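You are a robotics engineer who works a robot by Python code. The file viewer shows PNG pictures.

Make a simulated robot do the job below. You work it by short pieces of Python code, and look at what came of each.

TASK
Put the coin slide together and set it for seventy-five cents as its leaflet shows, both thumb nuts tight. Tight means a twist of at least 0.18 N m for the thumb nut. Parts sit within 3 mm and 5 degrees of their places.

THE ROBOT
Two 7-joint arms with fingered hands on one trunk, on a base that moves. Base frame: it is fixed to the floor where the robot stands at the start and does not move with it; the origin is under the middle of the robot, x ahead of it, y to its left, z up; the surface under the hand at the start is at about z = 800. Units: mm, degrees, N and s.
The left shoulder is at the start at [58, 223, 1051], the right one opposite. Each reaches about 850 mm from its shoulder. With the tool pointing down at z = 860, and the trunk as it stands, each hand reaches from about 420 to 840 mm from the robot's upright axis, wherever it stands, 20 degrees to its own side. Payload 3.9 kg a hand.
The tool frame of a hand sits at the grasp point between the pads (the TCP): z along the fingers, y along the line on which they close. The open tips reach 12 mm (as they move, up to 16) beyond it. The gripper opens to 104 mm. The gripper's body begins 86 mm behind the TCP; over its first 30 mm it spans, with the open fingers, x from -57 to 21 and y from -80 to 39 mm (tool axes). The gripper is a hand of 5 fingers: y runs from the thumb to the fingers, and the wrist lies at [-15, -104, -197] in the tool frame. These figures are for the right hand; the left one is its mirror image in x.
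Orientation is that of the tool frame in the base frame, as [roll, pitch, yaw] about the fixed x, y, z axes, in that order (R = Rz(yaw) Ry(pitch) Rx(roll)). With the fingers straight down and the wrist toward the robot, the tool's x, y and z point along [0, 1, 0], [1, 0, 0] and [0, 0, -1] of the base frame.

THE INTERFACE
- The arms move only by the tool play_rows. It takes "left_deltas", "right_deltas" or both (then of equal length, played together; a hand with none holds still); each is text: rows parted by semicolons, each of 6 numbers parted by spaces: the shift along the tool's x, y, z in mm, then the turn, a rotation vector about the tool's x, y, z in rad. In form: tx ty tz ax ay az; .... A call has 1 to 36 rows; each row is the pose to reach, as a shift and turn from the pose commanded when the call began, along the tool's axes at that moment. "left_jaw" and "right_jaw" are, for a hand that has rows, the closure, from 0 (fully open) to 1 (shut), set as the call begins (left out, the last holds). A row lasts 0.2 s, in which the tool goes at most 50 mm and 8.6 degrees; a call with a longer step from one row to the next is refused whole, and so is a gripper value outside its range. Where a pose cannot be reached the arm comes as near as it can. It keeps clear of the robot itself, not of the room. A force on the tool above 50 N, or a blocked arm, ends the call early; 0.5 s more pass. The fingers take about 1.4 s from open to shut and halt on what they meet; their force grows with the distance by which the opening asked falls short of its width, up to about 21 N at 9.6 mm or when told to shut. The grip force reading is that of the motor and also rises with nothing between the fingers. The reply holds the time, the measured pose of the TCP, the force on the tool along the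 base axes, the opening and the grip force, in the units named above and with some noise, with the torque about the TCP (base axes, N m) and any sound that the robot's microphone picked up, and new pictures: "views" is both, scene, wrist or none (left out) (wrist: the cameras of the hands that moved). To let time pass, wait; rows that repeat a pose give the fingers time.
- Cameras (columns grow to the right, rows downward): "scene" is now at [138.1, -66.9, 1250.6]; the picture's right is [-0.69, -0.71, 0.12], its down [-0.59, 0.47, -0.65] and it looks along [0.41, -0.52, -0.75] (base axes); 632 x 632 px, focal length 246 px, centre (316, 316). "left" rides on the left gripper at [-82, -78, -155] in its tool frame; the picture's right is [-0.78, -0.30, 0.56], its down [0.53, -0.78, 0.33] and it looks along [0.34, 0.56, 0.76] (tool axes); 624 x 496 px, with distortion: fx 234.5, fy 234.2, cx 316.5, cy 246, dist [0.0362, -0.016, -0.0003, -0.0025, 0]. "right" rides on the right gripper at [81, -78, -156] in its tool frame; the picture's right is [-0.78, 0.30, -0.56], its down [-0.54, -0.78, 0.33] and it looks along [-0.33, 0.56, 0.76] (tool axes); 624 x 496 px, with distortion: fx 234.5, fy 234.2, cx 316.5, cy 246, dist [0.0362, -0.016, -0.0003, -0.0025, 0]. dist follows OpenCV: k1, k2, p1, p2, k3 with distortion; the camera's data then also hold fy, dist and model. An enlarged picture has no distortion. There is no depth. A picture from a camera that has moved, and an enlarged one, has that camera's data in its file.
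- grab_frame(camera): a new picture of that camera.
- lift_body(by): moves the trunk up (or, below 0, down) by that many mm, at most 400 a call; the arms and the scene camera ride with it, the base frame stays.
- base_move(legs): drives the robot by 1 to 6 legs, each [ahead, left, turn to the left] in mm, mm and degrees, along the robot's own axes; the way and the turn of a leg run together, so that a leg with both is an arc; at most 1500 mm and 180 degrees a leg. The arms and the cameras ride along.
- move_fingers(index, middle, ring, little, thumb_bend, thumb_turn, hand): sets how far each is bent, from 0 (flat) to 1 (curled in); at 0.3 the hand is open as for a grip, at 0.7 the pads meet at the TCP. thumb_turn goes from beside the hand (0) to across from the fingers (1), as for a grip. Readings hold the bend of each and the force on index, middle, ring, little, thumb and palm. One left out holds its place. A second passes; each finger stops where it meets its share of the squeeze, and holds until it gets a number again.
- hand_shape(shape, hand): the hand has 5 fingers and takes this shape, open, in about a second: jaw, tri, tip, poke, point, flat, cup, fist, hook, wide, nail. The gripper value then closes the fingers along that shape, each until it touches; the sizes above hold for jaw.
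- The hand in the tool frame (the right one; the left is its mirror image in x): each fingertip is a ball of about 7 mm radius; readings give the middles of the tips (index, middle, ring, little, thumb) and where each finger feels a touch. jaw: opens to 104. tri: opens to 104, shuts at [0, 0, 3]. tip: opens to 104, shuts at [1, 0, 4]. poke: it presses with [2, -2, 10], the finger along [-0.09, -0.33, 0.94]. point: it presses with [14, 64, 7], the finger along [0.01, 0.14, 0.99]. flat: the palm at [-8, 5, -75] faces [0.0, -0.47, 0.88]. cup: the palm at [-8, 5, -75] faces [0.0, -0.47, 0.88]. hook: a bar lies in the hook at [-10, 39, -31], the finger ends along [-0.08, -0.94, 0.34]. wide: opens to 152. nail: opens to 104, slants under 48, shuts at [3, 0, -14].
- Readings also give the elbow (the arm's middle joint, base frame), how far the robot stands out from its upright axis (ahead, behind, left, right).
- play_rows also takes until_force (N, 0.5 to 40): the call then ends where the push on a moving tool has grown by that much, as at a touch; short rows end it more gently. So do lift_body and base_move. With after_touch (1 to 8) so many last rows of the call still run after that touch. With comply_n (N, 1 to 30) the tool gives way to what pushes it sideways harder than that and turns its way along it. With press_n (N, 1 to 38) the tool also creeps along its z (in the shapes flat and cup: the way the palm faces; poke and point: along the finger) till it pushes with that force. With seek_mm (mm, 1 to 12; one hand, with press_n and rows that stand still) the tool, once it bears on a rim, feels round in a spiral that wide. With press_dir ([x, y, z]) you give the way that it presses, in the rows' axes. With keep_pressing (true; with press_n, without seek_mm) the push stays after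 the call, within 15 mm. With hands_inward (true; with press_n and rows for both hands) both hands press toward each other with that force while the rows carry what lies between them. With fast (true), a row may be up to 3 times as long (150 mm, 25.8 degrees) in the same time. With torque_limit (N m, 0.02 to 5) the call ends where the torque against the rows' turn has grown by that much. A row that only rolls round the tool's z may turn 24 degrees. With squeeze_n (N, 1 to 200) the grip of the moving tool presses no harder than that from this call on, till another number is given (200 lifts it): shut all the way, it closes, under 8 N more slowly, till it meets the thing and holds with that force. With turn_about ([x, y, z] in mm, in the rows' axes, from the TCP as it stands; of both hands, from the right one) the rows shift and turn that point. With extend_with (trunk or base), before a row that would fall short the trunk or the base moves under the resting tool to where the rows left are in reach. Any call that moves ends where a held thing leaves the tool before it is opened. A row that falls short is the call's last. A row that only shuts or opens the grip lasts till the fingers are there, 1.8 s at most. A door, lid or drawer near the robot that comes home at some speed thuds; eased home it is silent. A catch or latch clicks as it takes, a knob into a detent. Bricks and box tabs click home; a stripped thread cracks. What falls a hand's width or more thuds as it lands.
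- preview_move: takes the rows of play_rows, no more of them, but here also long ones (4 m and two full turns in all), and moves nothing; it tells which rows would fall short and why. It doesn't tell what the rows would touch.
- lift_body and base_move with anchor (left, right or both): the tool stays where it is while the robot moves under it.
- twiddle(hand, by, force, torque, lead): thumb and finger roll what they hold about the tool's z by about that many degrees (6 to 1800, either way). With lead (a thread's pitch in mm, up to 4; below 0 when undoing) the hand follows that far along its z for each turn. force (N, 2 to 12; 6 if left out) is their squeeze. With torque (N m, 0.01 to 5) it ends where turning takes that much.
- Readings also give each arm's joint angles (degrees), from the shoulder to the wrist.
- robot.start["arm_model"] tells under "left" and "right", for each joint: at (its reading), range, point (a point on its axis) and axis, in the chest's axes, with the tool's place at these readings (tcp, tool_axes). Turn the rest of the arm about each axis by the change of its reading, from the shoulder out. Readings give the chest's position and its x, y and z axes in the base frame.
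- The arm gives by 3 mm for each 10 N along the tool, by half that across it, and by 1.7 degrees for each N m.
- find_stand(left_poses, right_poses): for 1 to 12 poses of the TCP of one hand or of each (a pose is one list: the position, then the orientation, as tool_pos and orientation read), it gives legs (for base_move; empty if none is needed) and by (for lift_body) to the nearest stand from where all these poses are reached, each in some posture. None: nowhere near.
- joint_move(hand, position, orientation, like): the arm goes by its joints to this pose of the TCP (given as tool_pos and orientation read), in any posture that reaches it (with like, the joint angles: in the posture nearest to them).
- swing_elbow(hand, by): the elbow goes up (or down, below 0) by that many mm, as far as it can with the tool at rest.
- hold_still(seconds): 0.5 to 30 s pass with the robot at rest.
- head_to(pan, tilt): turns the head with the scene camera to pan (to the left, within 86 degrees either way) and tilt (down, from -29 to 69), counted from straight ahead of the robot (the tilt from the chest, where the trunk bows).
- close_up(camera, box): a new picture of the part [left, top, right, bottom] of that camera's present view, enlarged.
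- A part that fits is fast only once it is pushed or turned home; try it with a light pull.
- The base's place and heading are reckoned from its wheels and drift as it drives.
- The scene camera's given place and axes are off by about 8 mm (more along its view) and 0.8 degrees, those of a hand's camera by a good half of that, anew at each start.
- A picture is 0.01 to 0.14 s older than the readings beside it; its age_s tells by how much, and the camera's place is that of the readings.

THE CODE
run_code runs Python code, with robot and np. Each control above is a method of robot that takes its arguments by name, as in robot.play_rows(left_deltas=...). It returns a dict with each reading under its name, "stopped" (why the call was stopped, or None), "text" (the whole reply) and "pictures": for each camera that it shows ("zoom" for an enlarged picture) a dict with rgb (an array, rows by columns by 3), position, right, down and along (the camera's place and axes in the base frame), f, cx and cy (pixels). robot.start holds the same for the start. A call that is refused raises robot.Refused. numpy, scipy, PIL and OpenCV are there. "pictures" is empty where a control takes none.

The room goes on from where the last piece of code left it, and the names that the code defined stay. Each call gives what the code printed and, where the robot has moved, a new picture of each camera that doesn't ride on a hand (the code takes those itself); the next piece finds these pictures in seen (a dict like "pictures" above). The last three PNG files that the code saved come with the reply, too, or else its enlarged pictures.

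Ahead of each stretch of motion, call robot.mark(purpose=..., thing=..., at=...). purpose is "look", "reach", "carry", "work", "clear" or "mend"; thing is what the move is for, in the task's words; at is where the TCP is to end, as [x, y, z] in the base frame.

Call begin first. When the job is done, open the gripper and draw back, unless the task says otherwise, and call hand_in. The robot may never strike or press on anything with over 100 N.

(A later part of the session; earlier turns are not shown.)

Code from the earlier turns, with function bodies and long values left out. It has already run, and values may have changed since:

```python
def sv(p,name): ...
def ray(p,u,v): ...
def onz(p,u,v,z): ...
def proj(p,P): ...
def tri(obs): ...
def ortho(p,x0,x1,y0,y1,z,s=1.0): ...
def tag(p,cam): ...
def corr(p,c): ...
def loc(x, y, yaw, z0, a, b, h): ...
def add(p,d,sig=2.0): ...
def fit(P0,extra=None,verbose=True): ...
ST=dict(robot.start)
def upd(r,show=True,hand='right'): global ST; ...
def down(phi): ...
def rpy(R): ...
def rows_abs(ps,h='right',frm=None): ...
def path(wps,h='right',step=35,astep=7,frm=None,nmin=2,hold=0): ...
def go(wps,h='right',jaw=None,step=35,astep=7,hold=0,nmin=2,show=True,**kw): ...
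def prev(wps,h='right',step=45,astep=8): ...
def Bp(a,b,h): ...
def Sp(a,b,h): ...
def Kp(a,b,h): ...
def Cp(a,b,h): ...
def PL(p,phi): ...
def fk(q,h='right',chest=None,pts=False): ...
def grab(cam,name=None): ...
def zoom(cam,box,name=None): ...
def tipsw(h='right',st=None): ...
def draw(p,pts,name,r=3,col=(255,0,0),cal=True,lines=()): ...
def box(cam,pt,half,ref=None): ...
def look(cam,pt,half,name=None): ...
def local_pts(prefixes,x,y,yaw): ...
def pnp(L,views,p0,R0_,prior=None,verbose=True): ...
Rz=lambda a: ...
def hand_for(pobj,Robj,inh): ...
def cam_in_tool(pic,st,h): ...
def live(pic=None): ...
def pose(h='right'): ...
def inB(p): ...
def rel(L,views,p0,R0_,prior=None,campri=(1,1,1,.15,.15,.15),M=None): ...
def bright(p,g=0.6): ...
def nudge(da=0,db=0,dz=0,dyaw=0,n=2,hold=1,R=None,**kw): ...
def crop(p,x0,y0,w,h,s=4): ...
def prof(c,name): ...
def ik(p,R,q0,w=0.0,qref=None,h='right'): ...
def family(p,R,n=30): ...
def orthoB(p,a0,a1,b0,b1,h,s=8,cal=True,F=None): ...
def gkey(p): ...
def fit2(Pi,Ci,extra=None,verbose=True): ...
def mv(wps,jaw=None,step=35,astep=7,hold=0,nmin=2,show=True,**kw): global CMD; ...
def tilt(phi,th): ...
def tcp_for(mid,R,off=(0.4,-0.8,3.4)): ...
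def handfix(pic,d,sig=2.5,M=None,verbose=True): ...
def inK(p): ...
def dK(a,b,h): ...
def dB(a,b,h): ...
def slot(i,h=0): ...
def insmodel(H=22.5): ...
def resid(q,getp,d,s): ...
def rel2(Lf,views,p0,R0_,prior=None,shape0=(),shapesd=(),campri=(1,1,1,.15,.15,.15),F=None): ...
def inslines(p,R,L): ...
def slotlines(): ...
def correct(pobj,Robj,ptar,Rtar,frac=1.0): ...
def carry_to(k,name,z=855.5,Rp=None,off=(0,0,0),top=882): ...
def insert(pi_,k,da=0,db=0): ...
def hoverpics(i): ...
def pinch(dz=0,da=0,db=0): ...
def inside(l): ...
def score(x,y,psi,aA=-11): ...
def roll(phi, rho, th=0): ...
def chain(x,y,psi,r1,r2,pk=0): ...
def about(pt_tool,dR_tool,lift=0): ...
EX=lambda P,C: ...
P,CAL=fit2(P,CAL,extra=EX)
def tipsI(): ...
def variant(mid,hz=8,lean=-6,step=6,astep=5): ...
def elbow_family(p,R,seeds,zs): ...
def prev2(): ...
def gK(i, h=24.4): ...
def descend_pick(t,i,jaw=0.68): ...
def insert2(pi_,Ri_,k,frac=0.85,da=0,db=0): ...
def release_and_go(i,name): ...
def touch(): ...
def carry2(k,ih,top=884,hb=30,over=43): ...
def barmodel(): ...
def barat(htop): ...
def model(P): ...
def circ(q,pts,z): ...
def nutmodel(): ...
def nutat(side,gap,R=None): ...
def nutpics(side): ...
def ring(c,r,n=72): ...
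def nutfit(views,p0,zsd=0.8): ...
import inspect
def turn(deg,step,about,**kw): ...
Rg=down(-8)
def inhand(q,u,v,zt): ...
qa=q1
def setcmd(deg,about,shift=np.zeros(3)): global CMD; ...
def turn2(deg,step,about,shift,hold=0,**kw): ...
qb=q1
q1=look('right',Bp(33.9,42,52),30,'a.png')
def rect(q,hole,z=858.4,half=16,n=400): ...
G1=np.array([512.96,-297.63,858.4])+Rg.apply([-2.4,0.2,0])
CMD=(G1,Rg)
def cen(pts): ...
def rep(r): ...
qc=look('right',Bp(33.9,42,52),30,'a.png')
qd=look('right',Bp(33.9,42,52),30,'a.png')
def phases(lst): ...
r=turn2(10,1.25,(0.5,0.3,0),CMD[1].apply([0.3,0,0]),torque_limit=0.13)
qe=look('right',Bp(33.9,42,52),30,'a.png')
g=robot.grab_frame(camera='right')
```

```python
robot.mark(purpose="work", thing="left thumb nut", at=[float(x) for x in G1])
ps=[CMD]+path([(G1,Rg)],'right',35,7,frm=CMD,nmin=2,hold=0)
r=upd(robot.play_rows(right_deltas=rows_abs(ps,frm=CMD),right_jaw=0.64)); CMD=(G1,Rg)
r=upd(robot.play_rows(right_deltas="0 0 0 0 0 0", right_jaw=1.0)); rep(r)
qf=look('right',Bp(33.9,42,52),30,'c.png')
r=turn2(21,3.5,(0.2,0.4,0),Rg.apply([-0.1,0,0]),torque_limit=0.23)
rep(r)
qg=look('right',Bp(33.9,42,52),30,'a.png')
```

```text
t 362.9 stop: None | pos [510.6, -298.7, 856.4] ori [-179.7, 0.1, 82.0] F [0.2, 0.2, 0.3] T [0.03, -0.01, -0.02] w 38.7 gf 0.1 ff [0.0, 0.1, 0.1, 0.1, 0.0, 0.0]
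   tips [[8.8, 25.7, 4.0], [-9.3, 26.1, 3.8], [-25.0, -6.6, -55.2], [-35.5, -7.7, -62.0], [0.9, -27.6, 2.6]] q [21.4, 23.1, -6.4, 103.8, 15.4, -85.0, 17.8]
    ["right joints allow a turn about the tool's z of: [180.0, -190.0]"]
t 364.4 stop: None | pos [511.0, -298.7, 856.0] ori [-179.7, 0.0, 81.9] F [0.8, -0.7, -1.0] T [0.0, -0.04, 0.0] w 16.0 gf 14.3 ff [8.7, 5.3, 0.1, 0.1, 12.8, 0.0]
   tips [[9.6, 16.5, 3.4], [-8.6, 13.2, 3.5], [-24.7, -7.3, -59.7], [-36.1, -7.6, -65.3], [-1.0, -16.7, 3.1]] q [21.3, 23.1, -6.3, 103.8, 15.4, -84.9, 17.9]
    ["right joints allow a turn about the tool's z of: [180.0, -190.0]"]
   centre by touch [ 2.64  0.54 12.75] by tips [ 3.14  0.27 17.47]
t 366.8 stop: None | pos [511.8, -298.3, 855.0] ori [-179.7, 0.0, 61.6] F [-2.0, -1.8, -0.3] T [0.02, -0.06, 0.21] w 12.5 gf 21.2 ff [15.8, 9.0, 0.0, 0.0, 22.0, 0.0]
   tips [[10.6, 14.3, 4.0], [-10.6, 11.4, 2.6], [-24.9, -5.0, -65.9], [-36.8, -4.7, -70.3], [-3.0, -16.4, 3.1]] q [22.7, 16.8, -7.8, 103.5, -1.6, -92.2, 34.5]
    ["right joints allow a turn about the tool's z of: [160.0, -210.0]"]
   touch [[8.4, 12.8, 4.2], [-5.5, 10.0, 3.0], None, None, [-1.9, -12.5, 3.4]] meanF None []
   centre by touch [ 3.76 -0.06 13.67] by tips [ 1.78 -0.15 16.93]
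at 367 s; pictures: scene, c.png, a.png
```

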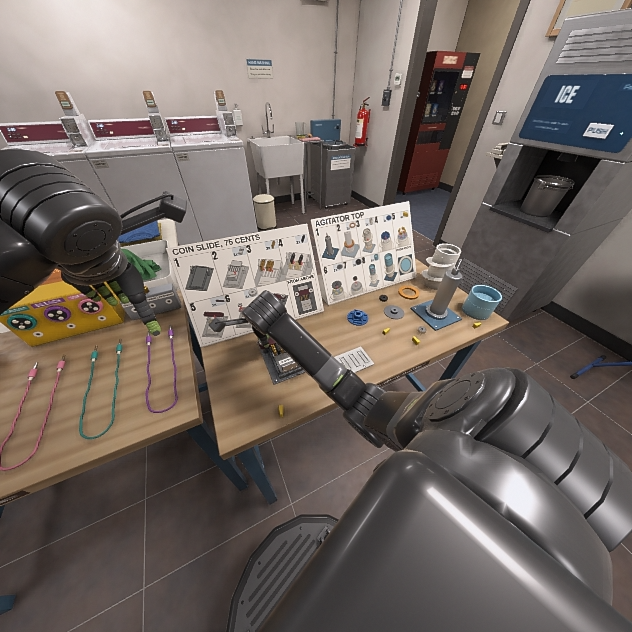

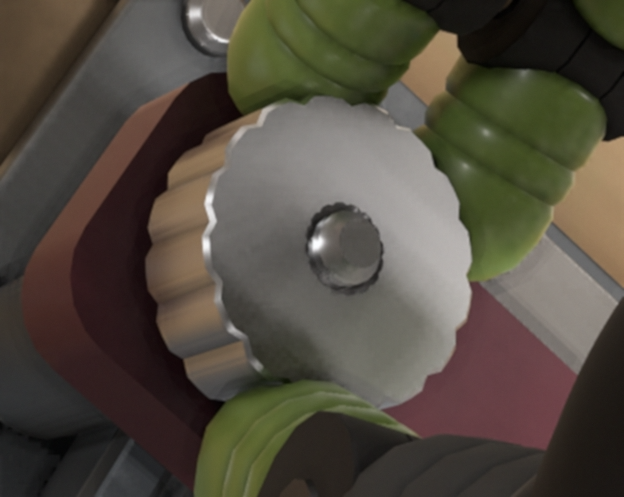

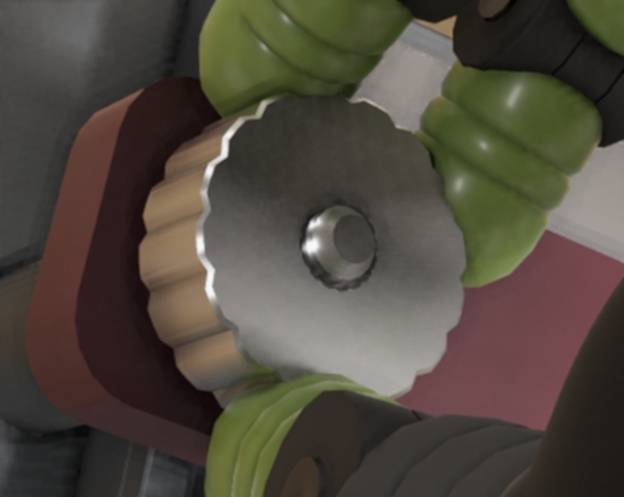

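```python
phases([(qe,(339,228)),(qf,(345,248)),(qg,(339,246))])
for nm,q,h in (('qf',qf,(345,248)),('qg',qg,(339,246))):
    print(nm,inhand(q,h[0],h[1],-1.5), live(q)[0], live(q)[1].as_euler('xyz',degrees=True))
```

```text
qf [ 4.02 -0.57 -1.5 ] [ 511.16 -301.1   856.14] [-179.64    0.09   81.94]
qg [ 3.41 -1.02 -1.5 ] [ 510.87 -299.59  856.73] [-179.73   -0.07   61.47]
at 367 s; pictures: b.png
```

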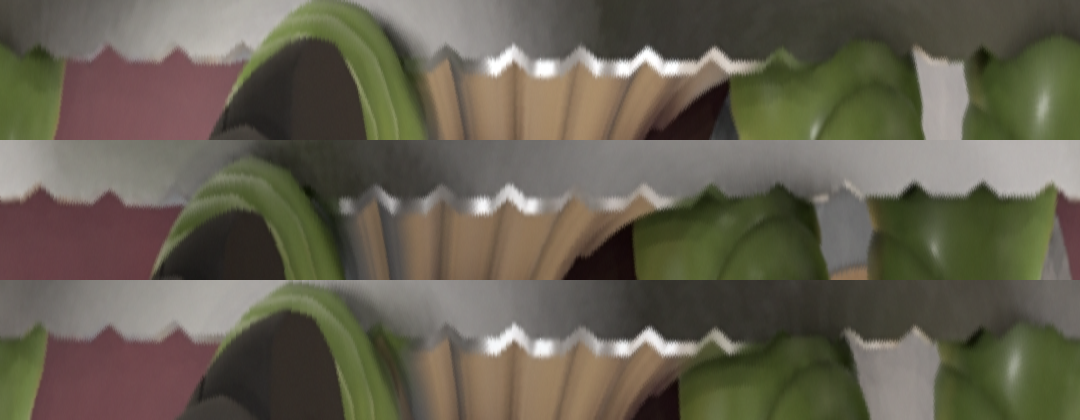

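```python
r=turn2(12,2.0,(2.5,0.0,0),CMD[1].apply([1.8,-4.0,0]),torque_limit=0.12)
rep(r)
qh=look('right',Bp(33.9,42,52),30,'a.png')
```

```text
t 368.3 stop: None | pos [509.4, -297.7, 856.7] ori [180.0, -0.1, 49.7] F [1.7, -8.9, -0.5] T [-0.07, -0.08, 0.23] w 13.2 gf 21.4 ff [17.6, 9.1, 0.0, 0.0, 20.5, 0.0]
   tips [[8.1, 17.2, 4.4], [-9.8, 13.6, 3.6], [-24.9, -5.0, -65.9], [-36.8, -4.7, -70.3], [-2.0, -14.9, 2.3]] q [23.8, 13.1, -8.9, 102.6, -11.1, -96.9, 43.4]
    ["right joints allow a turn about the tool's z of: [150.0, -230.0]"]
   touch [[6.0, 14.0, 5.6], [-7.2, 8.7, 2.8], None, None, [-0.1, -10.8, 2.4]] meanF None []
   centre by touch [ 3.35  1.5  12.78] by tips [ 1.95  1.5  16.87]
at 368 s; pictures: scene, a.png
```

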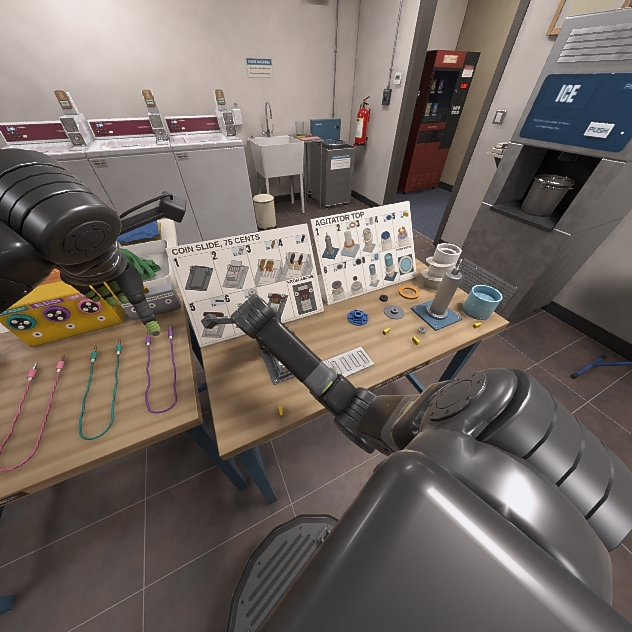

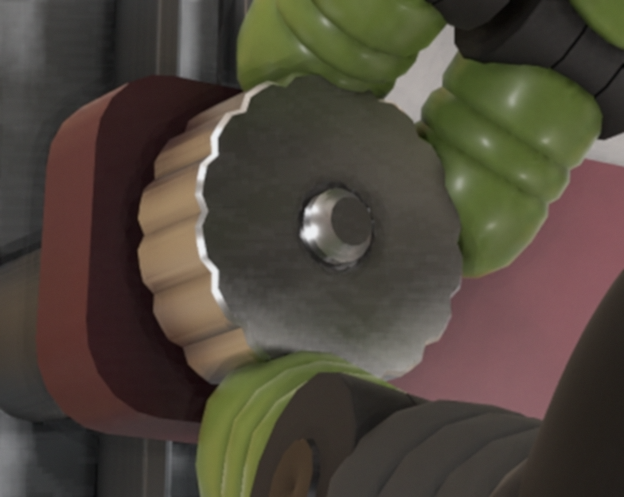

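```python
r=upd(robot.hold_still(seconds=0.5)); rep(r); print(r['right_mean force'])
phases([(qg,(339,246)),(qh,(336,227))])
```

```text
t 368.8 stop: None | pos [509.4, -297.6, 856.7] ori [179.9, -0.2, 49.6] F [2.8, -8.6, 1.0] T [-0.05, -0.06, 0.25] w 13.3 gf 21.2 ff [17.7, 9.2, 0.1, 0.0, 20.7, 0.0]
   tips [[8.1, 17.2, 4.4], [-9.8, 13.6, 3.6], [-24.9, -5.0, -65.9], [-36.8, -4.7, -70.3], [-2.0, -14.9, 2.3]] q [23.8, 13.1, -8.9, 102.6, -11.2, -96.9, 43.5]
   centre by touch [ 2.59  1.77 13.54] by tips [ 1.95  1.5  16.87]
[2.81, -8.55, 0.25]
at 369 s; pictures: scene, b.png
```

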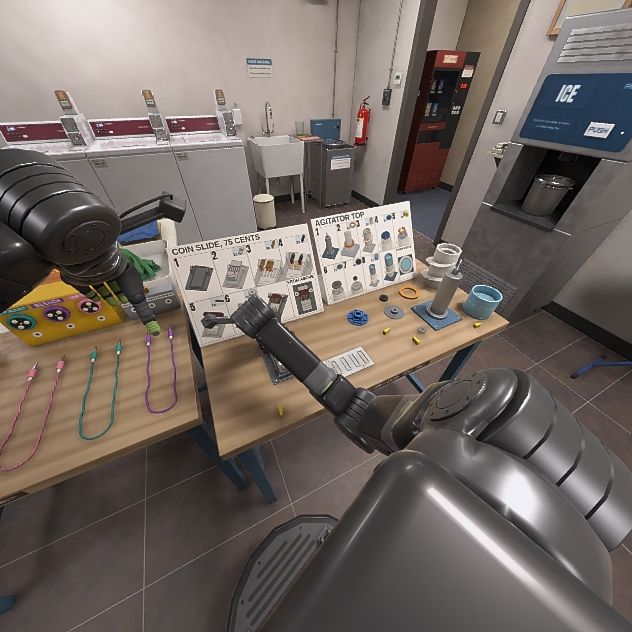

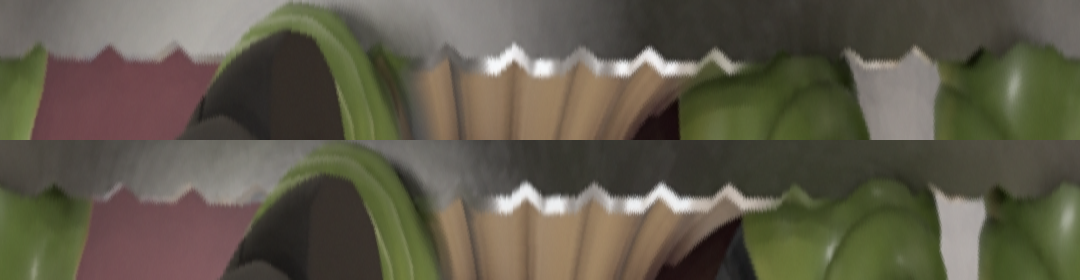

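```python
n2=np.array([221.8,-717.1,814.3])
qs=look('scene',n2,130,'a.png')
qs2=look('scene',n2,35,'b.png')
full=zoom('scene',[0,0,632,632],'c.png')
sc=seen['scene']
sc=corr(sc,CAL['scene']) if False else sc
for u,v in ((203,346),(324,311),(328,305),(416,279)):
    print((u,v),onz(full,u*full['rgb'].shape[1]/632,v*full['rgb'].shape[0]/632,801))
print(full['rgb'].shape, proj(qs,np.array([n2])), proj(qs2,np.array([n2])))
```

```text
(203, 346) [ 669.32 -173.68  801.  ]
(324, 311) [ 519.7  -568.87  801.  ]
(328, 305) [ 532.75 -604.23  801.  ]
(416, 279) [  387.67 -1006.58   801.  ]
(632, 632, 3) [[309.03 320.2 ]] [[290.34 331.59]]
at 369 s; pictures: a.png, b.png, c.png
```

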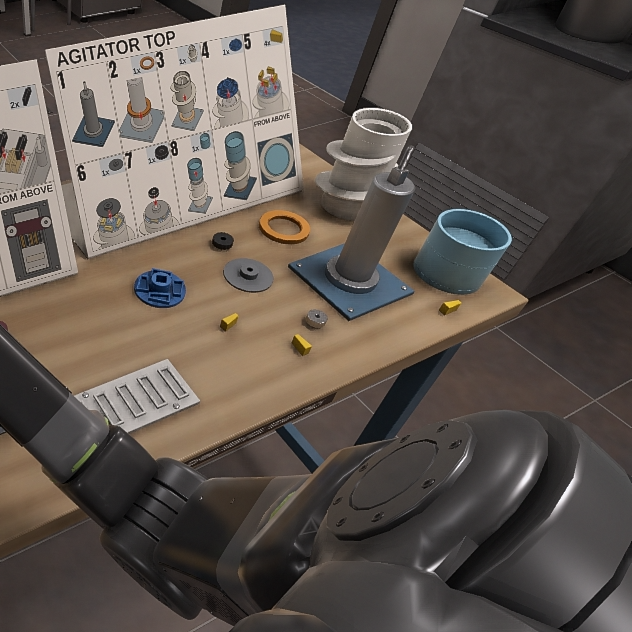

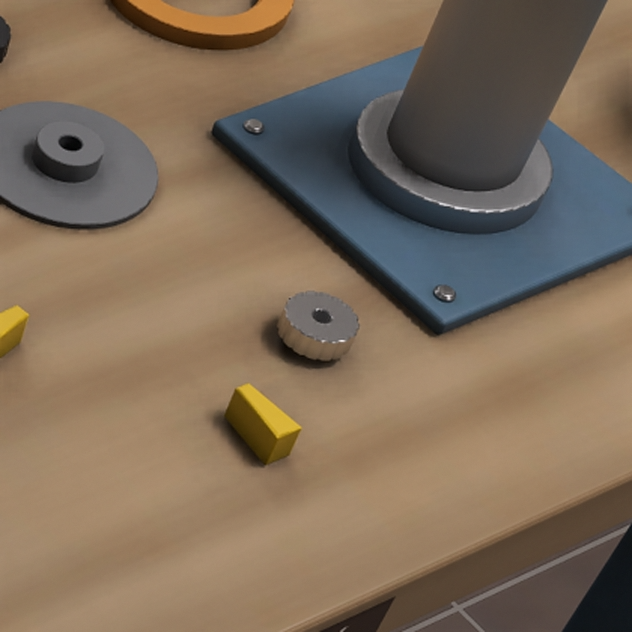

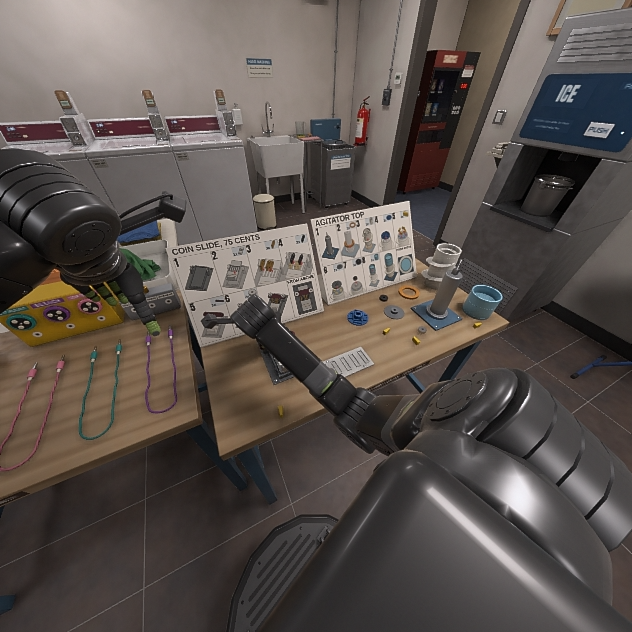

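```python
for nm,(u,v),z in (('nut',(322,316),814.3),('plate near corner',(440,327),805),('plate far-left corner',(213,126),805),('wedge a',(246,386),817),('wedge b',(292,432),817),('wedge bottom',(268,463),801),('collar left',(357,140),817),('collar right',(551,172),817),('collar near',(470,212),817)):
    print(nm,onz(qs2,u,v,z))
rimc=np.array([[357,135],[365,160],[395,190],[440,208],[480,213],[520,205],[545,188],[551,170],[365,108]],float)
cc=circ(qs2,rimc,817); print('collar',cc)
for z in (950,975,1000,1025,1050): print(z,onz(qs,394,183,z),onz(qs,408,147,z))
print('white', [onz(qs,381,122,z) for z in (900,950)])
print('wedge2',onz(qs,229,320,812),'disc',onz(qs,248,272,808),'blue',onz(qs,160,282,820))
```

```text
nut [ 217.51 -733.08  814.3 ]
plate near corner [ 185.9  -770.57  805.  ]
plate far-left corner [ 304.66 -812.13  805.  ]
wedge a [ 218.91 -677.71  817.  ]
wedge b [ 196.57 -669.64  817.  ]
wedge bottom [ 198.8  -666.26  801.  ]
collar left [ 255.05 -832.01  817.  ]
collar right [ 191.88 -870.47  817.  ]
collar near [ 203.92 -824.48  817.  ]
collar [ 225.66 -853.13   36.79]
950 [ 234.3  -895.73  950.  ] [  260.65 -1008.4    950.  ]
975 [ 225.29 -850.5   975.  ] [ 250.21 -957.01  975.  ]
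1000 [ 216.29 -805.27 1000.  ] [ 239.76 -905.62 1000.  ]
1025 [ 207.28 -760.03 1025.  ] [ 229.31 -854.24 1025.  ]
1050 [ 198.28 -714.8  1050.  ] [ 218.87 -802.85 1050.  ]
white [array([  350.35, -1162.95,   900.  ]), array([  322.68, -1055.07,   950.  ])]
wedge2 [ 299.58 -639.79  812.  ] disc [ 337.36 -749.34  808.  ] blue [ 408.73 -624.12  820.  ]
at 369 s; pictures: none, as the robot has not moved
```

```python
def C(q): return corr(q,CAL[q['cam']])
def inhand(q,u,v,zt):
    pl,Rl=live(q); qq=C(q)
    a=Rl.inv().apply(onz(qq,u,v,850.)-pl); b=Rl.inv().apply(onz(qq,u,v,870.)-pl)
    t=(zt-a[2])/(b[2]-a[2]); return a+t*(b-a)
for nm,q,h in (('qa',qa,(337,237)),('qb',qb,(338,235)),('qc',qc,(356,229)),('qd',qd,(343,232)),('qe',qe,(339,228)),('qf',qf,(345,248)),('qh',qh,(336,227))):
    print(nm,inhand(q,h[0],h[1],-1.5))
s2,s1=C(qs2),C(qs)
for nm,(u,v),z in (('nut',(322,316),814.3),('plate near corner',(440,327),805),('plate far-left corner',(213,126),805),('wedge a',(246,386),817),('wedge b',(292,432),817),('wedge bottom',(268,463),801)):
    print(nm,onz(s2,u,v,z))
cc=circ(s2,rimc,817); print('collar',cc)
for z in (950,975,1000,1025,1050): print(z,onz(s1,394,183,z),onz(s1,408,147,z))
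print('wedge2',onz(s1,229,320,812),'disc',onz(s1,248,272,808),'blue',onz(s1,160,282,820))
f_=C(full)
for u,v in ((203,346),(324,311),(328,305),(416,279)): print((u,v),onz(f_,u,v,801))
```

```text
qa [-1.31  0.79 -1.5 ]
qb [-3.46  1.17 -1.5 ]
qc [ 1.15  1.17 -1.5 ]
qd [ 1.29  0.82 -1.5 ]
qe [ 3.67  0.34 -1.5 ]
qf [ 3.34  1.11 -1.5 ]
qh [ 3.52  1.95 -1.5 ]
nut [ 221.33 -719.31  814.3 ]
plate near corner [ 190.33 -755.65  805.  ]
plate far-left corner [ 306.25 -796.01  805.  ]
wedge a [ 222.9  -665.67  817.  ]
wedge b [ 201.06 -657.8   817.  ]
wedge bottom [ 203.33 -654.7   801.  ]
collar [ 228.85 -835.47   35.86]
950 [ 235.84 -871.7   950.  ] [ 260.76 -978.67  950.  ]
975 [ 227.06 -827.49  975.  ] [ 250.59 -928.54  975.  ]
1000 [ 218.27 -783.29 1000.  ] [ 240.42 -878.41 1000.  ]
1025 [ 209.48 -739.09 1025.  ] [ 230.25 -828.27 1025.  ]
1050 [ 200.69 -694.89 1050.  ] [ 220.08 -778.14 1050.  ]
wedge2 [ 302.12 -629.09  812.  ] disc [ 338.55 -735.35  808.  ] blue [ 409.11 -614.    820.  ]
(203, 346) [ 669.96 -173.67  801.  ]
(324, 311) [ 518.64 -560.63  801.  ]
(328, 305) [ 531.13 -595.05  801.  ]
(416, 279) [ 386.17 -983.43  801.  ]
at 369 s; pictures: none, as the robot has not moved
```

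```python
n2=np.array([221.4,-718.6,814.3])
sR=Bp(33.9,-42,58.1)
def pv(wps,frm,step=45,astep=8):
    ps=path(wps,'right',step,astep,frm=frm)
    t=robot.preview_move(right_deltas=rows_abs(ps[:36],frm=CMD))['text']
    return len(ps),t
for phi in (-10,-20,-30):
    w=[(CMD[0]+[0,0,30],CMD[1]),(np.array([400,-480,900.]),down((phi-40)/2)),(n2+[10,15,60],down(phi)),(n2+[0,0,-1],down(phi))]
    print(phi,pv(w,CMD))
for psi in (20,100,180):
    R=down(psi-90)
    t=robot.preview_move(right_deltas=rows_abs([(sR+[0,0,25],CMD[1]),(sR,R)],frm=CMD))['text']; print(psi,t)
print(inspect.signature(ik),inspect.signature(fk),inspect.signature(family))
```

```text
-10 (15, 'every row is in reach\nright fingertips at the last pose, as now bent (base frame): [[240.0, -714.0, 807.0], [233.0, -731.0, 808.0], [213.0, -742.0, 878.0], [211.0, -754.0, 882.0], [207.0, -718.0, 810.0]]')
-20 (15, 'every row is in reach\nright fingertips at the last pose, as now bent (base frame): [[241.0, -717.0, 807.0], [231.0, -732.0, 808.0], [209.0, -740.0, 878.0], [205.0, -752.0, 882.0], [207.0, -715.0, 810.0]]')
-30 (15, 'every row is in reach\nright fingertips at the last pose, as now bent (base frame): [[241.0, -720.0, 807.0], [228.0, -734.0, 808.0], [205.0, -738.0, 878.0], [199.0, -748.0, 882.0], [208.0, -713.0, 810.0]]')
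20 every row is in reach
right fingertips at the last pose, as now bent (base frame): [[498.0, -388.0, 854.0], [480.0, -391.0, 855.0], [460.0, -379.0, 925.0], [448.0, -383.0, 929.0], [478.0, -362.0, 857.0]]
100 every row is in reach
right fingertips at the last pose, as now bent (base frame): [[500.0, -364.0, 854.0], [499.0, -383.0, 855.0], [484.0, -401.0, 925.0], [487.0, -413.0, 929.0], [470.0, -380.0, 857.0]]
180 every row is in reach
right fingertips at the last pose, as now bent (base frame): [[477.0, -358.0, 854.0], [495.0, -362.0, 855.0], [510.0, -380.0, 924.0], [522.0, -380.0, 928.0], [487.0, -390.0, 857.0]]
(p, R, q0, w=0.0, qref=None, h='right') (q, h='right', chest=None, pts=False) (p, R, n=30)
at 369 s; pictures: scene
```

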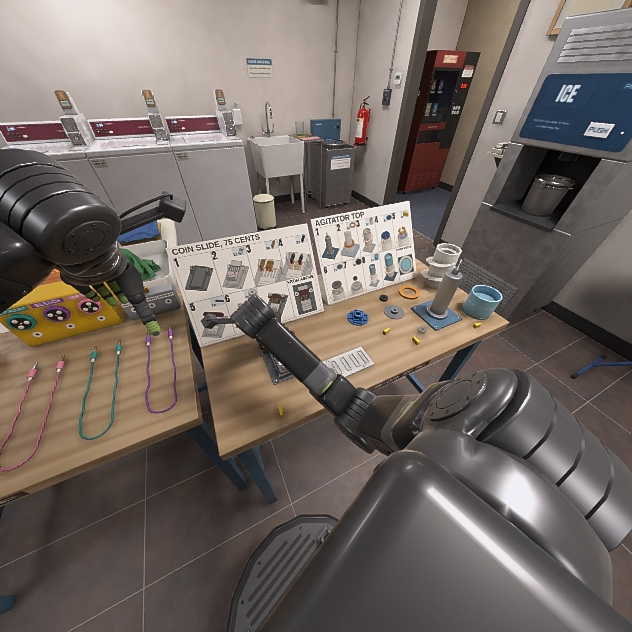

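```python
p0=CMD[0]+CMD[1].apply([1.0,3.0,0])
up=p0+[0,0,28]
robot.mark(purpose="clear", thing="left thumb nut", at=[float(x) for x in up])
ps=[(p0,CMD[1])]*2+[(p0+[0,0,6],CMD[1]),(p0+[0,0,17],CMD[1]),(up,CMD[1])]
r=upd(robot.play_rows(right_deltas=rows_abs(ps,frm=CMD),right_jaw=0.62)); CMD=ps[-1]
R2=down(-18)
hov=n2+[0,0,24]
robot.mark(purpose="reach", thing="second thumb nut", at=[float(x) for x in n2+[0,0,-1]])
r=mv([(np.array([420,-445,905.]),down(-32)),(n2+[25,45,70],down(-20)),(hov+[0,0,12],R2),(hov,R2)],step=42)
qn=look('right',n2,30,'a.png')
qs=look('scene',n2+[0,0,40],110,'b.png')
print(live(qn)[0],proj(C(qn),n2))
```

```text
t 370.2 stop: None | pos [512.3, -295.2, 884.1] ori [-179.8, -0.2, 49.4] F [0.4, 0.3, -0.6] T [0.0, 0.06, 0.03] w 41.0 gf 0.0 ff [0.0, 0.0, 0.0, 0.0, 0.1, 0.1]
   tips [[7.7, 27.4, 3.8], [-8.0, 27.0, 3.8], [-25.4, -6.9, -59.1], [-38.0, -7.5, -64.0], [-0.3, -27.8, 2.3]] q [27.1, 12.9, -8.5, 103.7, -10.7, -101.3, 41.9]
    ["right joints allow a turn about the tool's z of: [150.0, -230.0]"]
t 374.4 stop: None | pos [221.3, -718.9, 837.6] ori [-179.7, 0.0, 72.2] F [-0.7, 0.2, -0.1] T [0.02, -0.03, 0.0] w 41.2 gf 0.1 ff [0.0, 0.0, 0.0, 0.0, 0.1, 0.1]
   tips [[7.7, 27.4, 3.8], [-8.0, 27.0, 3.8], [-24.5, -7.4, -54.8], [-35.7, -7.8, -62.4], [-0.3, -27.8, 2.3]] q [-14.9, 40.8, 62.9, 79.0, 55.6, -76.7, -36.7]
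    ["right joints allow a turn about the tool's z of: [180.0, -70.0]"]
   cmd [ 221.4 -718.6  838.3] meas-cmd [ 0.07 -0.78 -0.34]
[ 221.64 -719.86  838.33] [[314.62 249.81]]
at 374 s; pictures: scene, a.png, b.png
```

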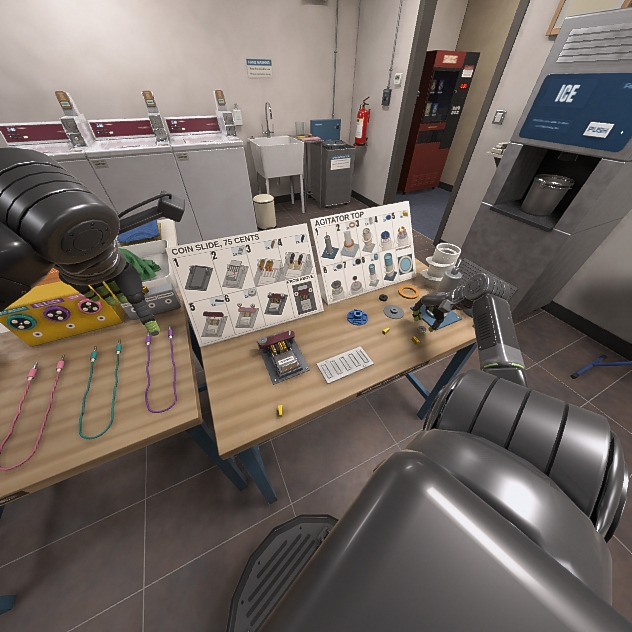

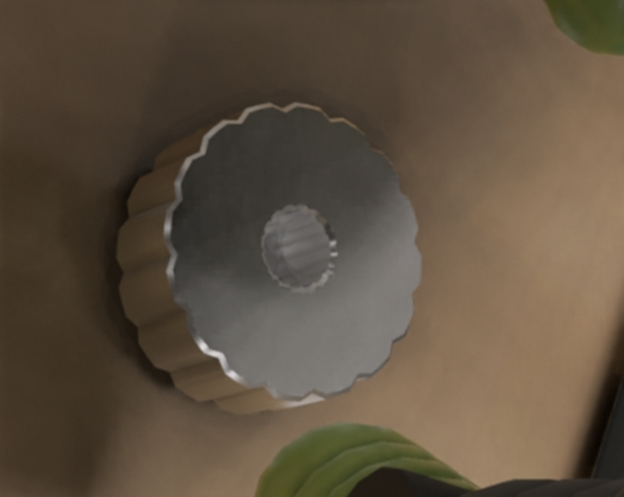

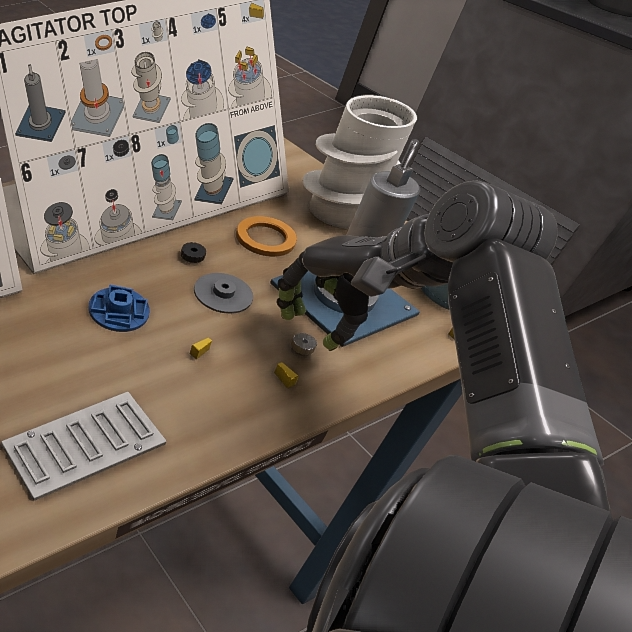

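```python
rim=np.array([[258,105],[305,104],[349,122],[385,157],[411,207],[422,266],[413,322],[385,368],[344,395],[292,401],[241,384],[199,344],[173,290],[165,230],[177,174],[208,131]],float)
pl,Rl=live(qn)
for z in (816,815,814.3,813):
    cc=circ(C(qn),rim,z); print(z,cc,onz(C(qn),300,249,z), Rl.inv().apply(np.array([cc[0],cc[1],z])-pl))
```

```text
816 [ 220.73 -715.94   12.93] [ 220.78 -716.19  816.  ] [ 3.52 -1.95 22.33]
815 [ 220.99 -716.49   13.  ] [ 221.04 -716.74  815.  ] [ 3.08 -1.53 23.33]
814.3 [ 221.17 -716.87   13.05] [ 221.22 -717.13  814.3 ] [ 2.78 -1.23 24.03]
813 [ 221.51 -717.58   13.14] [ 221.56 -717.84  813.  ] [ 2.21 -0.68 25.33]
at 374 s; pictures: none, as the robot has not moved
```

```python
tgt=CMD[0]+R2.apply([2.1,-1.9,0]); tgt[2]=813.4
robot.mark(purpose="reach", thing="second thumb nut", at=[float(x) for x in tgt])
r=mv([(tgt+[0,0,14],R2),(tgt,R2)],step=6,until_force=3)
if not r['stopped']:
    r=mv([(tgt,R2)],jaw=1.0,squeeze_n=9,hold=4); rep(r); print(r.get('right_mean force'))
qn=look('right',n2,30,'a.png')
```

```text
t 375.9 stop: None | pos [221.2, -715.5, 812.1] ori [-179.7, 0.0, 72.2] F [-0.1, 0.4, -0.1] T [-0.02, 0.01, 0.01] w 41.2 gf 0.0 ff [0.1, 0.1, 0.0, 0.1, 0.1, 0.0]
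   tips [[7.7, 27.4, 3.8], [-8.0, 27.0, 3.8], [-24.5, -7.4, -54.8], [-35.7, -7.8, -62.4], [-0.3, -27.8, 2.3]] q [-14.4, 39.0, 61.5, 77.0, 55.2, -73.8, -38.8]
    ["right joints allow a turn about the tool's z of: [180.0, -60.0]"]
   cmd [ 220.24 -716.02  813.4 ] meas-cmd [ 1.05 -0.83 -1.03]
t 378.4 stop: None | pos [221.0, -715.2, 812.1] ori [-179.7, 0.0, 72.2] F [-0.3, 0.0, 0.6] T [-0.02, 0.01, -0.02] w 18.8 gf 7.5 ff [2.8, 3.9, 0.0, 0.0, 6.4, 0.0]
   tips [[7.7, 15.8, 4.0], [-7.4, 15.3, 4.4], [-24.0, -6.0, -63.7], [-36.0, -6.9, -69.4], [-0.3, -18.9, 2.6]] q [-14.4, 39.0, 61.6, 77.1, 55.2, -73.8, -38.7]
    ["right joints allow a turn about the tool's z of: [180.0, -60.0]"]
   cmd [ 220.24 -716.02  813.4 ] meas-cmd [ 0.89 -0.52 -1.01]
   centre by touch [ 0.11 -0.72 13.08] by tips [ 0.69 -0.86 18.07]
[-0.16, 0.05, 0.43]
at 378 s; pictures: scene, a.png
```

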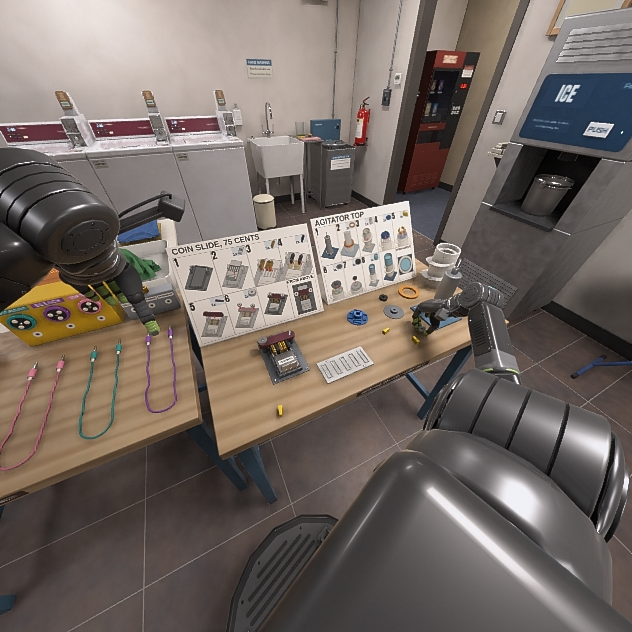

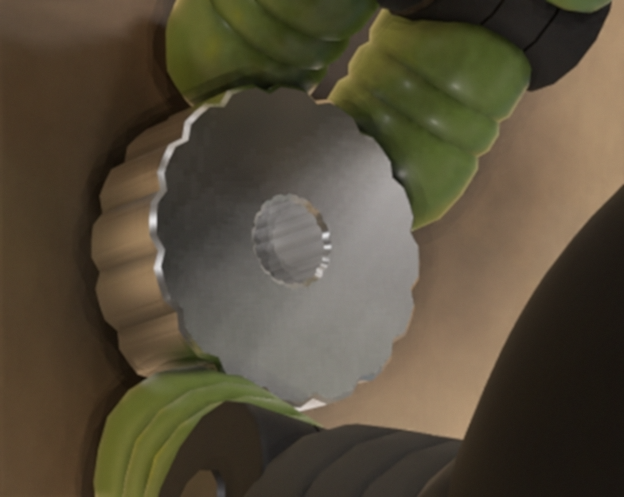

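```python
print(inhand(qn,292,241,-1.8), live(qn)[0])
ih2=inhand(qn,292,241,-1.8)
R3=down(80)
T3=Bp(33.9,-42,58.1+14+6)-R3.apply(ih2)
print(T3)
w=[(tgt+[0,0,14],R2),(tgt+[8,14,55],R2),(np.array([300,-600,905.]),down(0)),(np.array([430,-440,910.]),down(58)),(T3+[0,0,8],R3),(T3,R3)]
ps=path(w,'right',38,7.5,frm=CMD); print(len(ps))
print(robot.preview_move(right_deltas=rows_abs(ps,frm=CMD))['text'])
robot.mark(purpose="carry", thing="second thumb nut", at=[float(x) for x in T3])
r=mv(w,step=38,astep=7.5); rep(r); print(r['right_elbow'])
A,B,C_=nutpics(-1)
```

```text
[ 1.13  0.01 -1.8 ] [ 221.27 -717.86  812.67]
[ 486.58 -376.65  878.54]
18
every row is in reach
right fingertips at the last pose, as now bent (base frame): [[481.0, -358.0, 873.0], [496.0, -362.0, 873.0], [510.0, -386.0, 941.0], [520.0, -388.0, 947.0], [482.0, -394.0, 874.0]]
t 382.6 stop: None | pos [487.2, -376.6, 875.3] ori [179.9, -0.2, 170.2] F [-0.2, -0.5, -1.3] T [0.01, 0.01, 0.0] w 18.7 gf 6.1 ff [2.2, 3.4, 0.0, 0.0, 5.7, 0.0]
   tips [[9.1, 16.6, 5.0], [-9.0, 13.7, 4.9], [-24.9, -4.0, -64.9], [-37.1, -5.2, -71.0], [-0.3, -18.9, 2.6]] q [39.9, 39.8, -9.9, 67.7, 76.2, -100.4, -78.8]
    ["right joints allow a turn about the tool's z of: [290.0, -100.0]"]
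   cmd [ 486.58 -376.65  878.54] meas-cmd [ 1.08  0.16 -2.72]
   centre by touch [ 0.52 -0.29 12.44] by tips [ 2.58 -0.67 18.46]
[190.6, -430.9, 1012.1]
{'studR': [300, 309], 'bsFR': [302, 467], 'bpFR': [307, 519], 'pssNR': [98, 162]} hole [[261.39 322.55]]
{'studR': [752, 255], 'bsFR': [492, 162], 'bpFR': [535, 106], 'pssNR': [683, 659]} hole [[698.87 300.52]]
{'studR': [316, 312], 'bsFR': [286, 347], 'bpFR': [308, 317], 'pssNR': [345, 592]} hole [[320.82 363.41]]
at 383 s; pictures: scene, a.png, b.png, c.png
```

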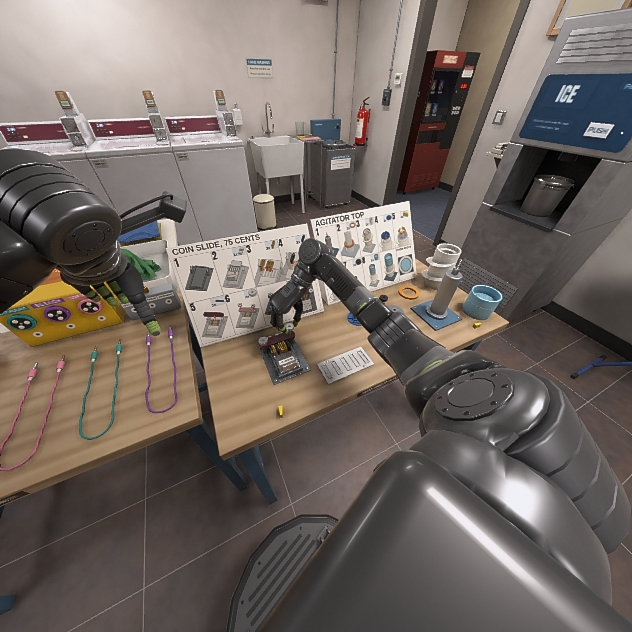

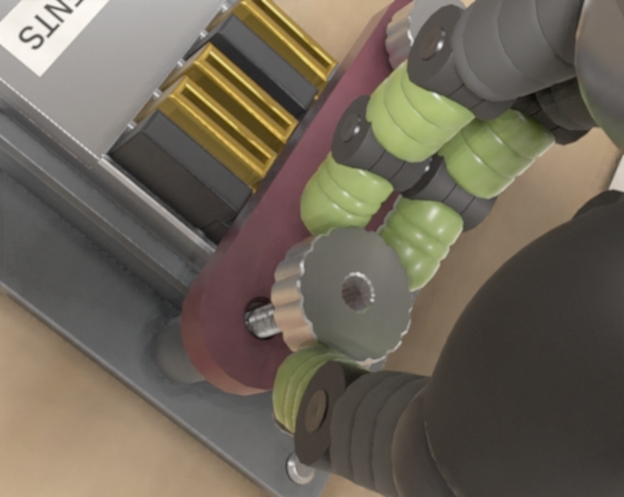

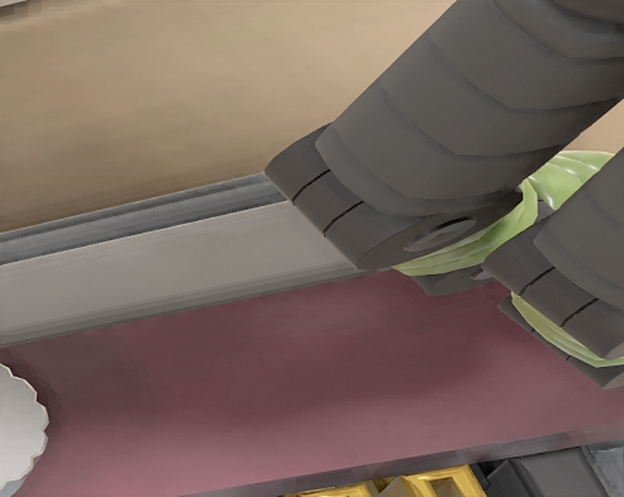

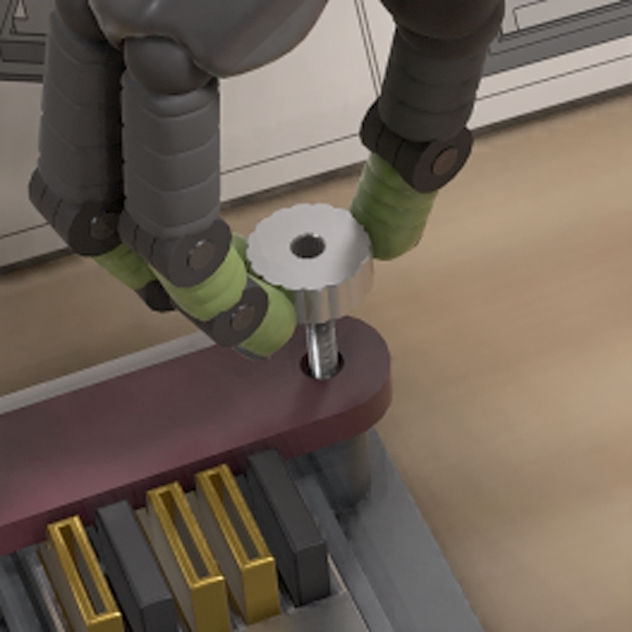

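```python
A2=look('right',Bp(33.9,-42,55),28,'a.png')
S2=zoom('scene',[int(x) for x in box('scene',Bp(33.9,-42,60),12)],'b.png') if False else look('scene',Bp(33.9,-42,60),14,'b.png')
for X in (A2,S2):
    print(proj(C(X),np.array([Bp(33.9,-42,h) for h in (42.3,50,58.1,76)])))
c,qq=nutfit([(A,{'holeR_':(260,320)},{'c':np.array([358,291])}),(C_,{'holeR_':(323,365)},{'c':np.array([308,245])})],Bp(33.9,-42,76),zsd=2.5)
```

```text
[[233.49 276.04]
 [278.42 259.95]
 [328.4  242.05]
 [450.01 198.5 ]]
[[321.32 384.87]
 [318.75 357.4 ]
 [315.99 328.09]
 [309.76 261.7 ]]
nut top in base [ 35.42 -41.72  77.34] sd [0.57 0.37 0.75] rms 0.2
at 383 s; pictures: a.png, b.png
```

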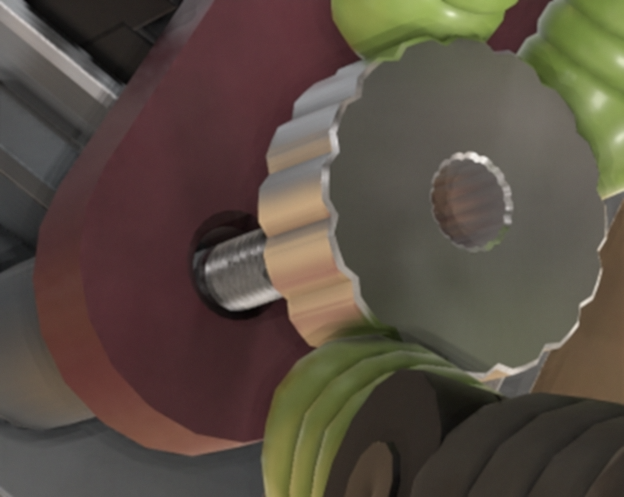

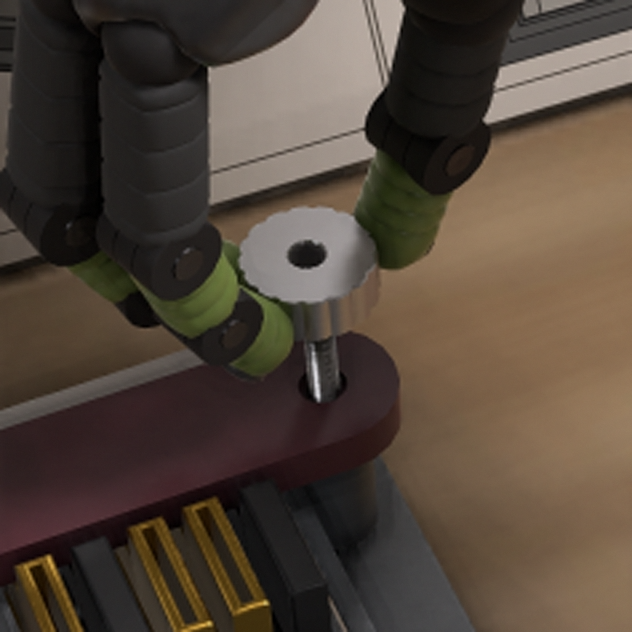

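```python
c,qq=nutfit([(A2,{'holeR_':(239,276)},{'c':np.array([472,202])}),(S2,{'holeR_':(324,385)},{'c':np.array([307,254])})],Bp(33.9,-42,76),zsd=2.5)
print(inhand(A2,472,202,-1.8), c)
rimA=np.array([[418,42],[468,39],[515,56],[552,90],[604,200],[604,258],[583,316],[548,355],[497,374],[378,326],[347,270],[329,212],[330,157],[342,105],[372,62]],float)
for z in (c[2]-1.5,c[2],c[2]+1.5): print(z,circ(qq[0],rimA,z))
```

```text
nut top in base [ 34.96 -41.71  76.76] sd [0.4  0.26 0.59] rms 0.25
[ 0.7   0.24 -1.8 ] [ 486.56 -376.52  879.  ]
877.4961227010675 [ 487.31 -375.96   12.77]
878.9961227010675 [ 486.42 -376.57   12.66]
880.4961227010675 [ 485.52 -377.17   12.54]
at 383 s; pictures: none, as the robot has not moved
```

```python
d=dB(-1.2,-0.3,0)
p=CMD[0]+d
robot.mark(purpose="carry", thing="second thumb nut", at=[float(x) for x in p+[0,0,-17.3]])
r=mv([(p+[0,0,-2],R3),(p+[0,0,-20],R3)],step=1.6,until_force=2.5); rep(r)
A2=look('right',Bp(33.9,-42,52),28,'a.png')
S2=look('scene',Bp(33.9,-42,55),14,'b.png')
for X in (A2,S2):
    print(proj(C(X),np.array([Bp(33.9,-42,h) for h in (42.3,56.3,58.1,59.5,72)])))
```

```text
t 386.0 stop: stopped in row 15 (right hand): the force on the tool changed by as much as was asked; the commanded pose now lies on the row's line, as far along as the tool got | pos [485.4, -375.2, 860.1] ori [179.8, -0.3, 170.2] F [-0.4, 0.3, 0.3] T [0.01, -0.01, -0.01] w 18.6 gf 7.0 ff [3.4, 3.6, 0.0, 0.0, 7.3, 0.1]
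   tips [[9.1, 16.6, 5.0], [-9.0, 13.7, 4.9], [-24.9, -4.0, -64.9], [-37.1, -5.2, -71.0], [-0.3, -18.9, 2.6]] q [38.7, 39.4, -10.1, 66.5, 75.7, -98.9, -80.4]
    ["right joints allow a turn about the tool's z of: [290.0, -100.0]", "stopped in row 15 (right hand): the force on the tool changed by as much as was asked; the commanded pose now lies on the row's line, as far along as the tool got"]
   cmd [ 485.34 -376.54  859.84] meas-cmd [ 1.05  0.75 -0.02]
   centre by touch [ 1.27 -0.08 12.75] by tips [ 2.58 -0.67 18.46]
[[243.09 270.37]
 [338.48 236.41]
 [351.49 231.78]
 [361.73 228.13]
 [458.42 193.71]]
[[321.74 368.11]
 [317.04 317.88]
 [316.42 311.32]
 [315.94 306.21]
 [311.61 259.95]]
at 386 s; pictures: scene, a.png, b.png
```

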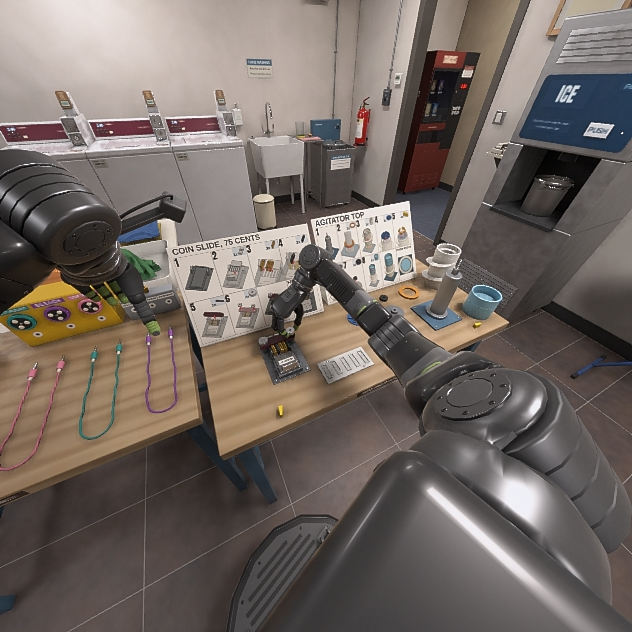

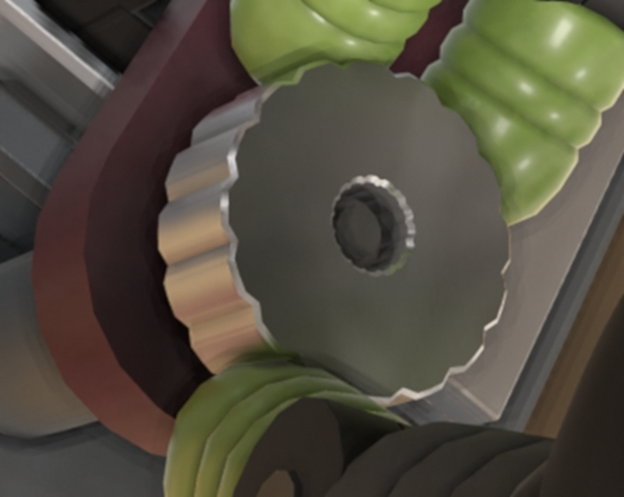

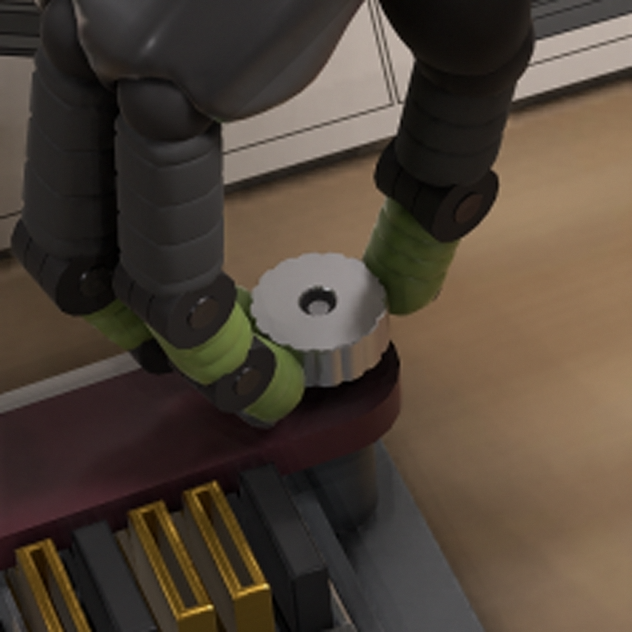

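```python
def roll(deg,step,about,dz=0.,pre=0,shift=None,dz0=0.,**kw):
    """turn about the nut's axis, easing in and out"""
    global CMD
    n=int(np.ceil(abs(deg)/step+1.0)); w=np.ones(n); w[0]=0.5; w[-1]=0.5
    u=np.r_[np.zeros(pre),np.cumsum(w)/w.sum()]
    s=np.zeros(3) if shift is None else CMD[1].inv().apply(shift)
    rows='; '.join('%.2f %.2f %.2f 0 0 %.5f'%(s[0]*t,s[1]*t,s[2]*t+dz*t+dz0,np.radians(deg*t)) for t in u)
    r=upd(robot.play_rows(right_deltas=rows,turn_about=list(about),**kw))
    if not r['stopped']: setcmd(deg,np.array(about,float),s+[0,0,dz+dz0])
    print('   elbow',r['right_elbow'],'cmd',CMD[0],CMD[1].as_euler('xyz',degrees=True)[2].round(1))
    return r
robot.mark(purpose="work", thing="right thumb nut", at=[485.3,-376.5,856.3])
r=roll(80,14,(0.7,0.1,0),dz=0.25,dz0=0.5); rep(r)
A2=look('right',Bp(33.9,-42,52),28,'a.png')
```

```text
t 388.0 stop: None | pos [484.7, -375.0, 859.9] ori [-179.7, 0.0, 90.0] F [1.5, -1.1, 0.5] T [-0.04, 0.02, 0.04] w 19.0 gf 6.0 ff [3.5, 4.7, 0.0, 0.0, 5.5, 0.0]
   tips [[8.1, 15.7, 2.7], [-8.8, 15.2, 4.3], [-24.9, -4.0, -64.9], [-37.1, -5.2, -71.0], [-1.3, -18.7, 3.5]] q [15.3, 33.4, 2.9, 103.3, 32.3, -79.8, 4.9]
    ["right joints allow a turn about the tool's z of: [210.0, -180.0]"]
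   elbow [102.2, -406.5, 940.4] cmd [ 484.57 -377.02  859.09] 90.0
   centre by touch [ 0.92 -0.67 12.22] by tips [ 0.13 -0.61 18.15]
at 388 s; pictures: scene, a.png
```

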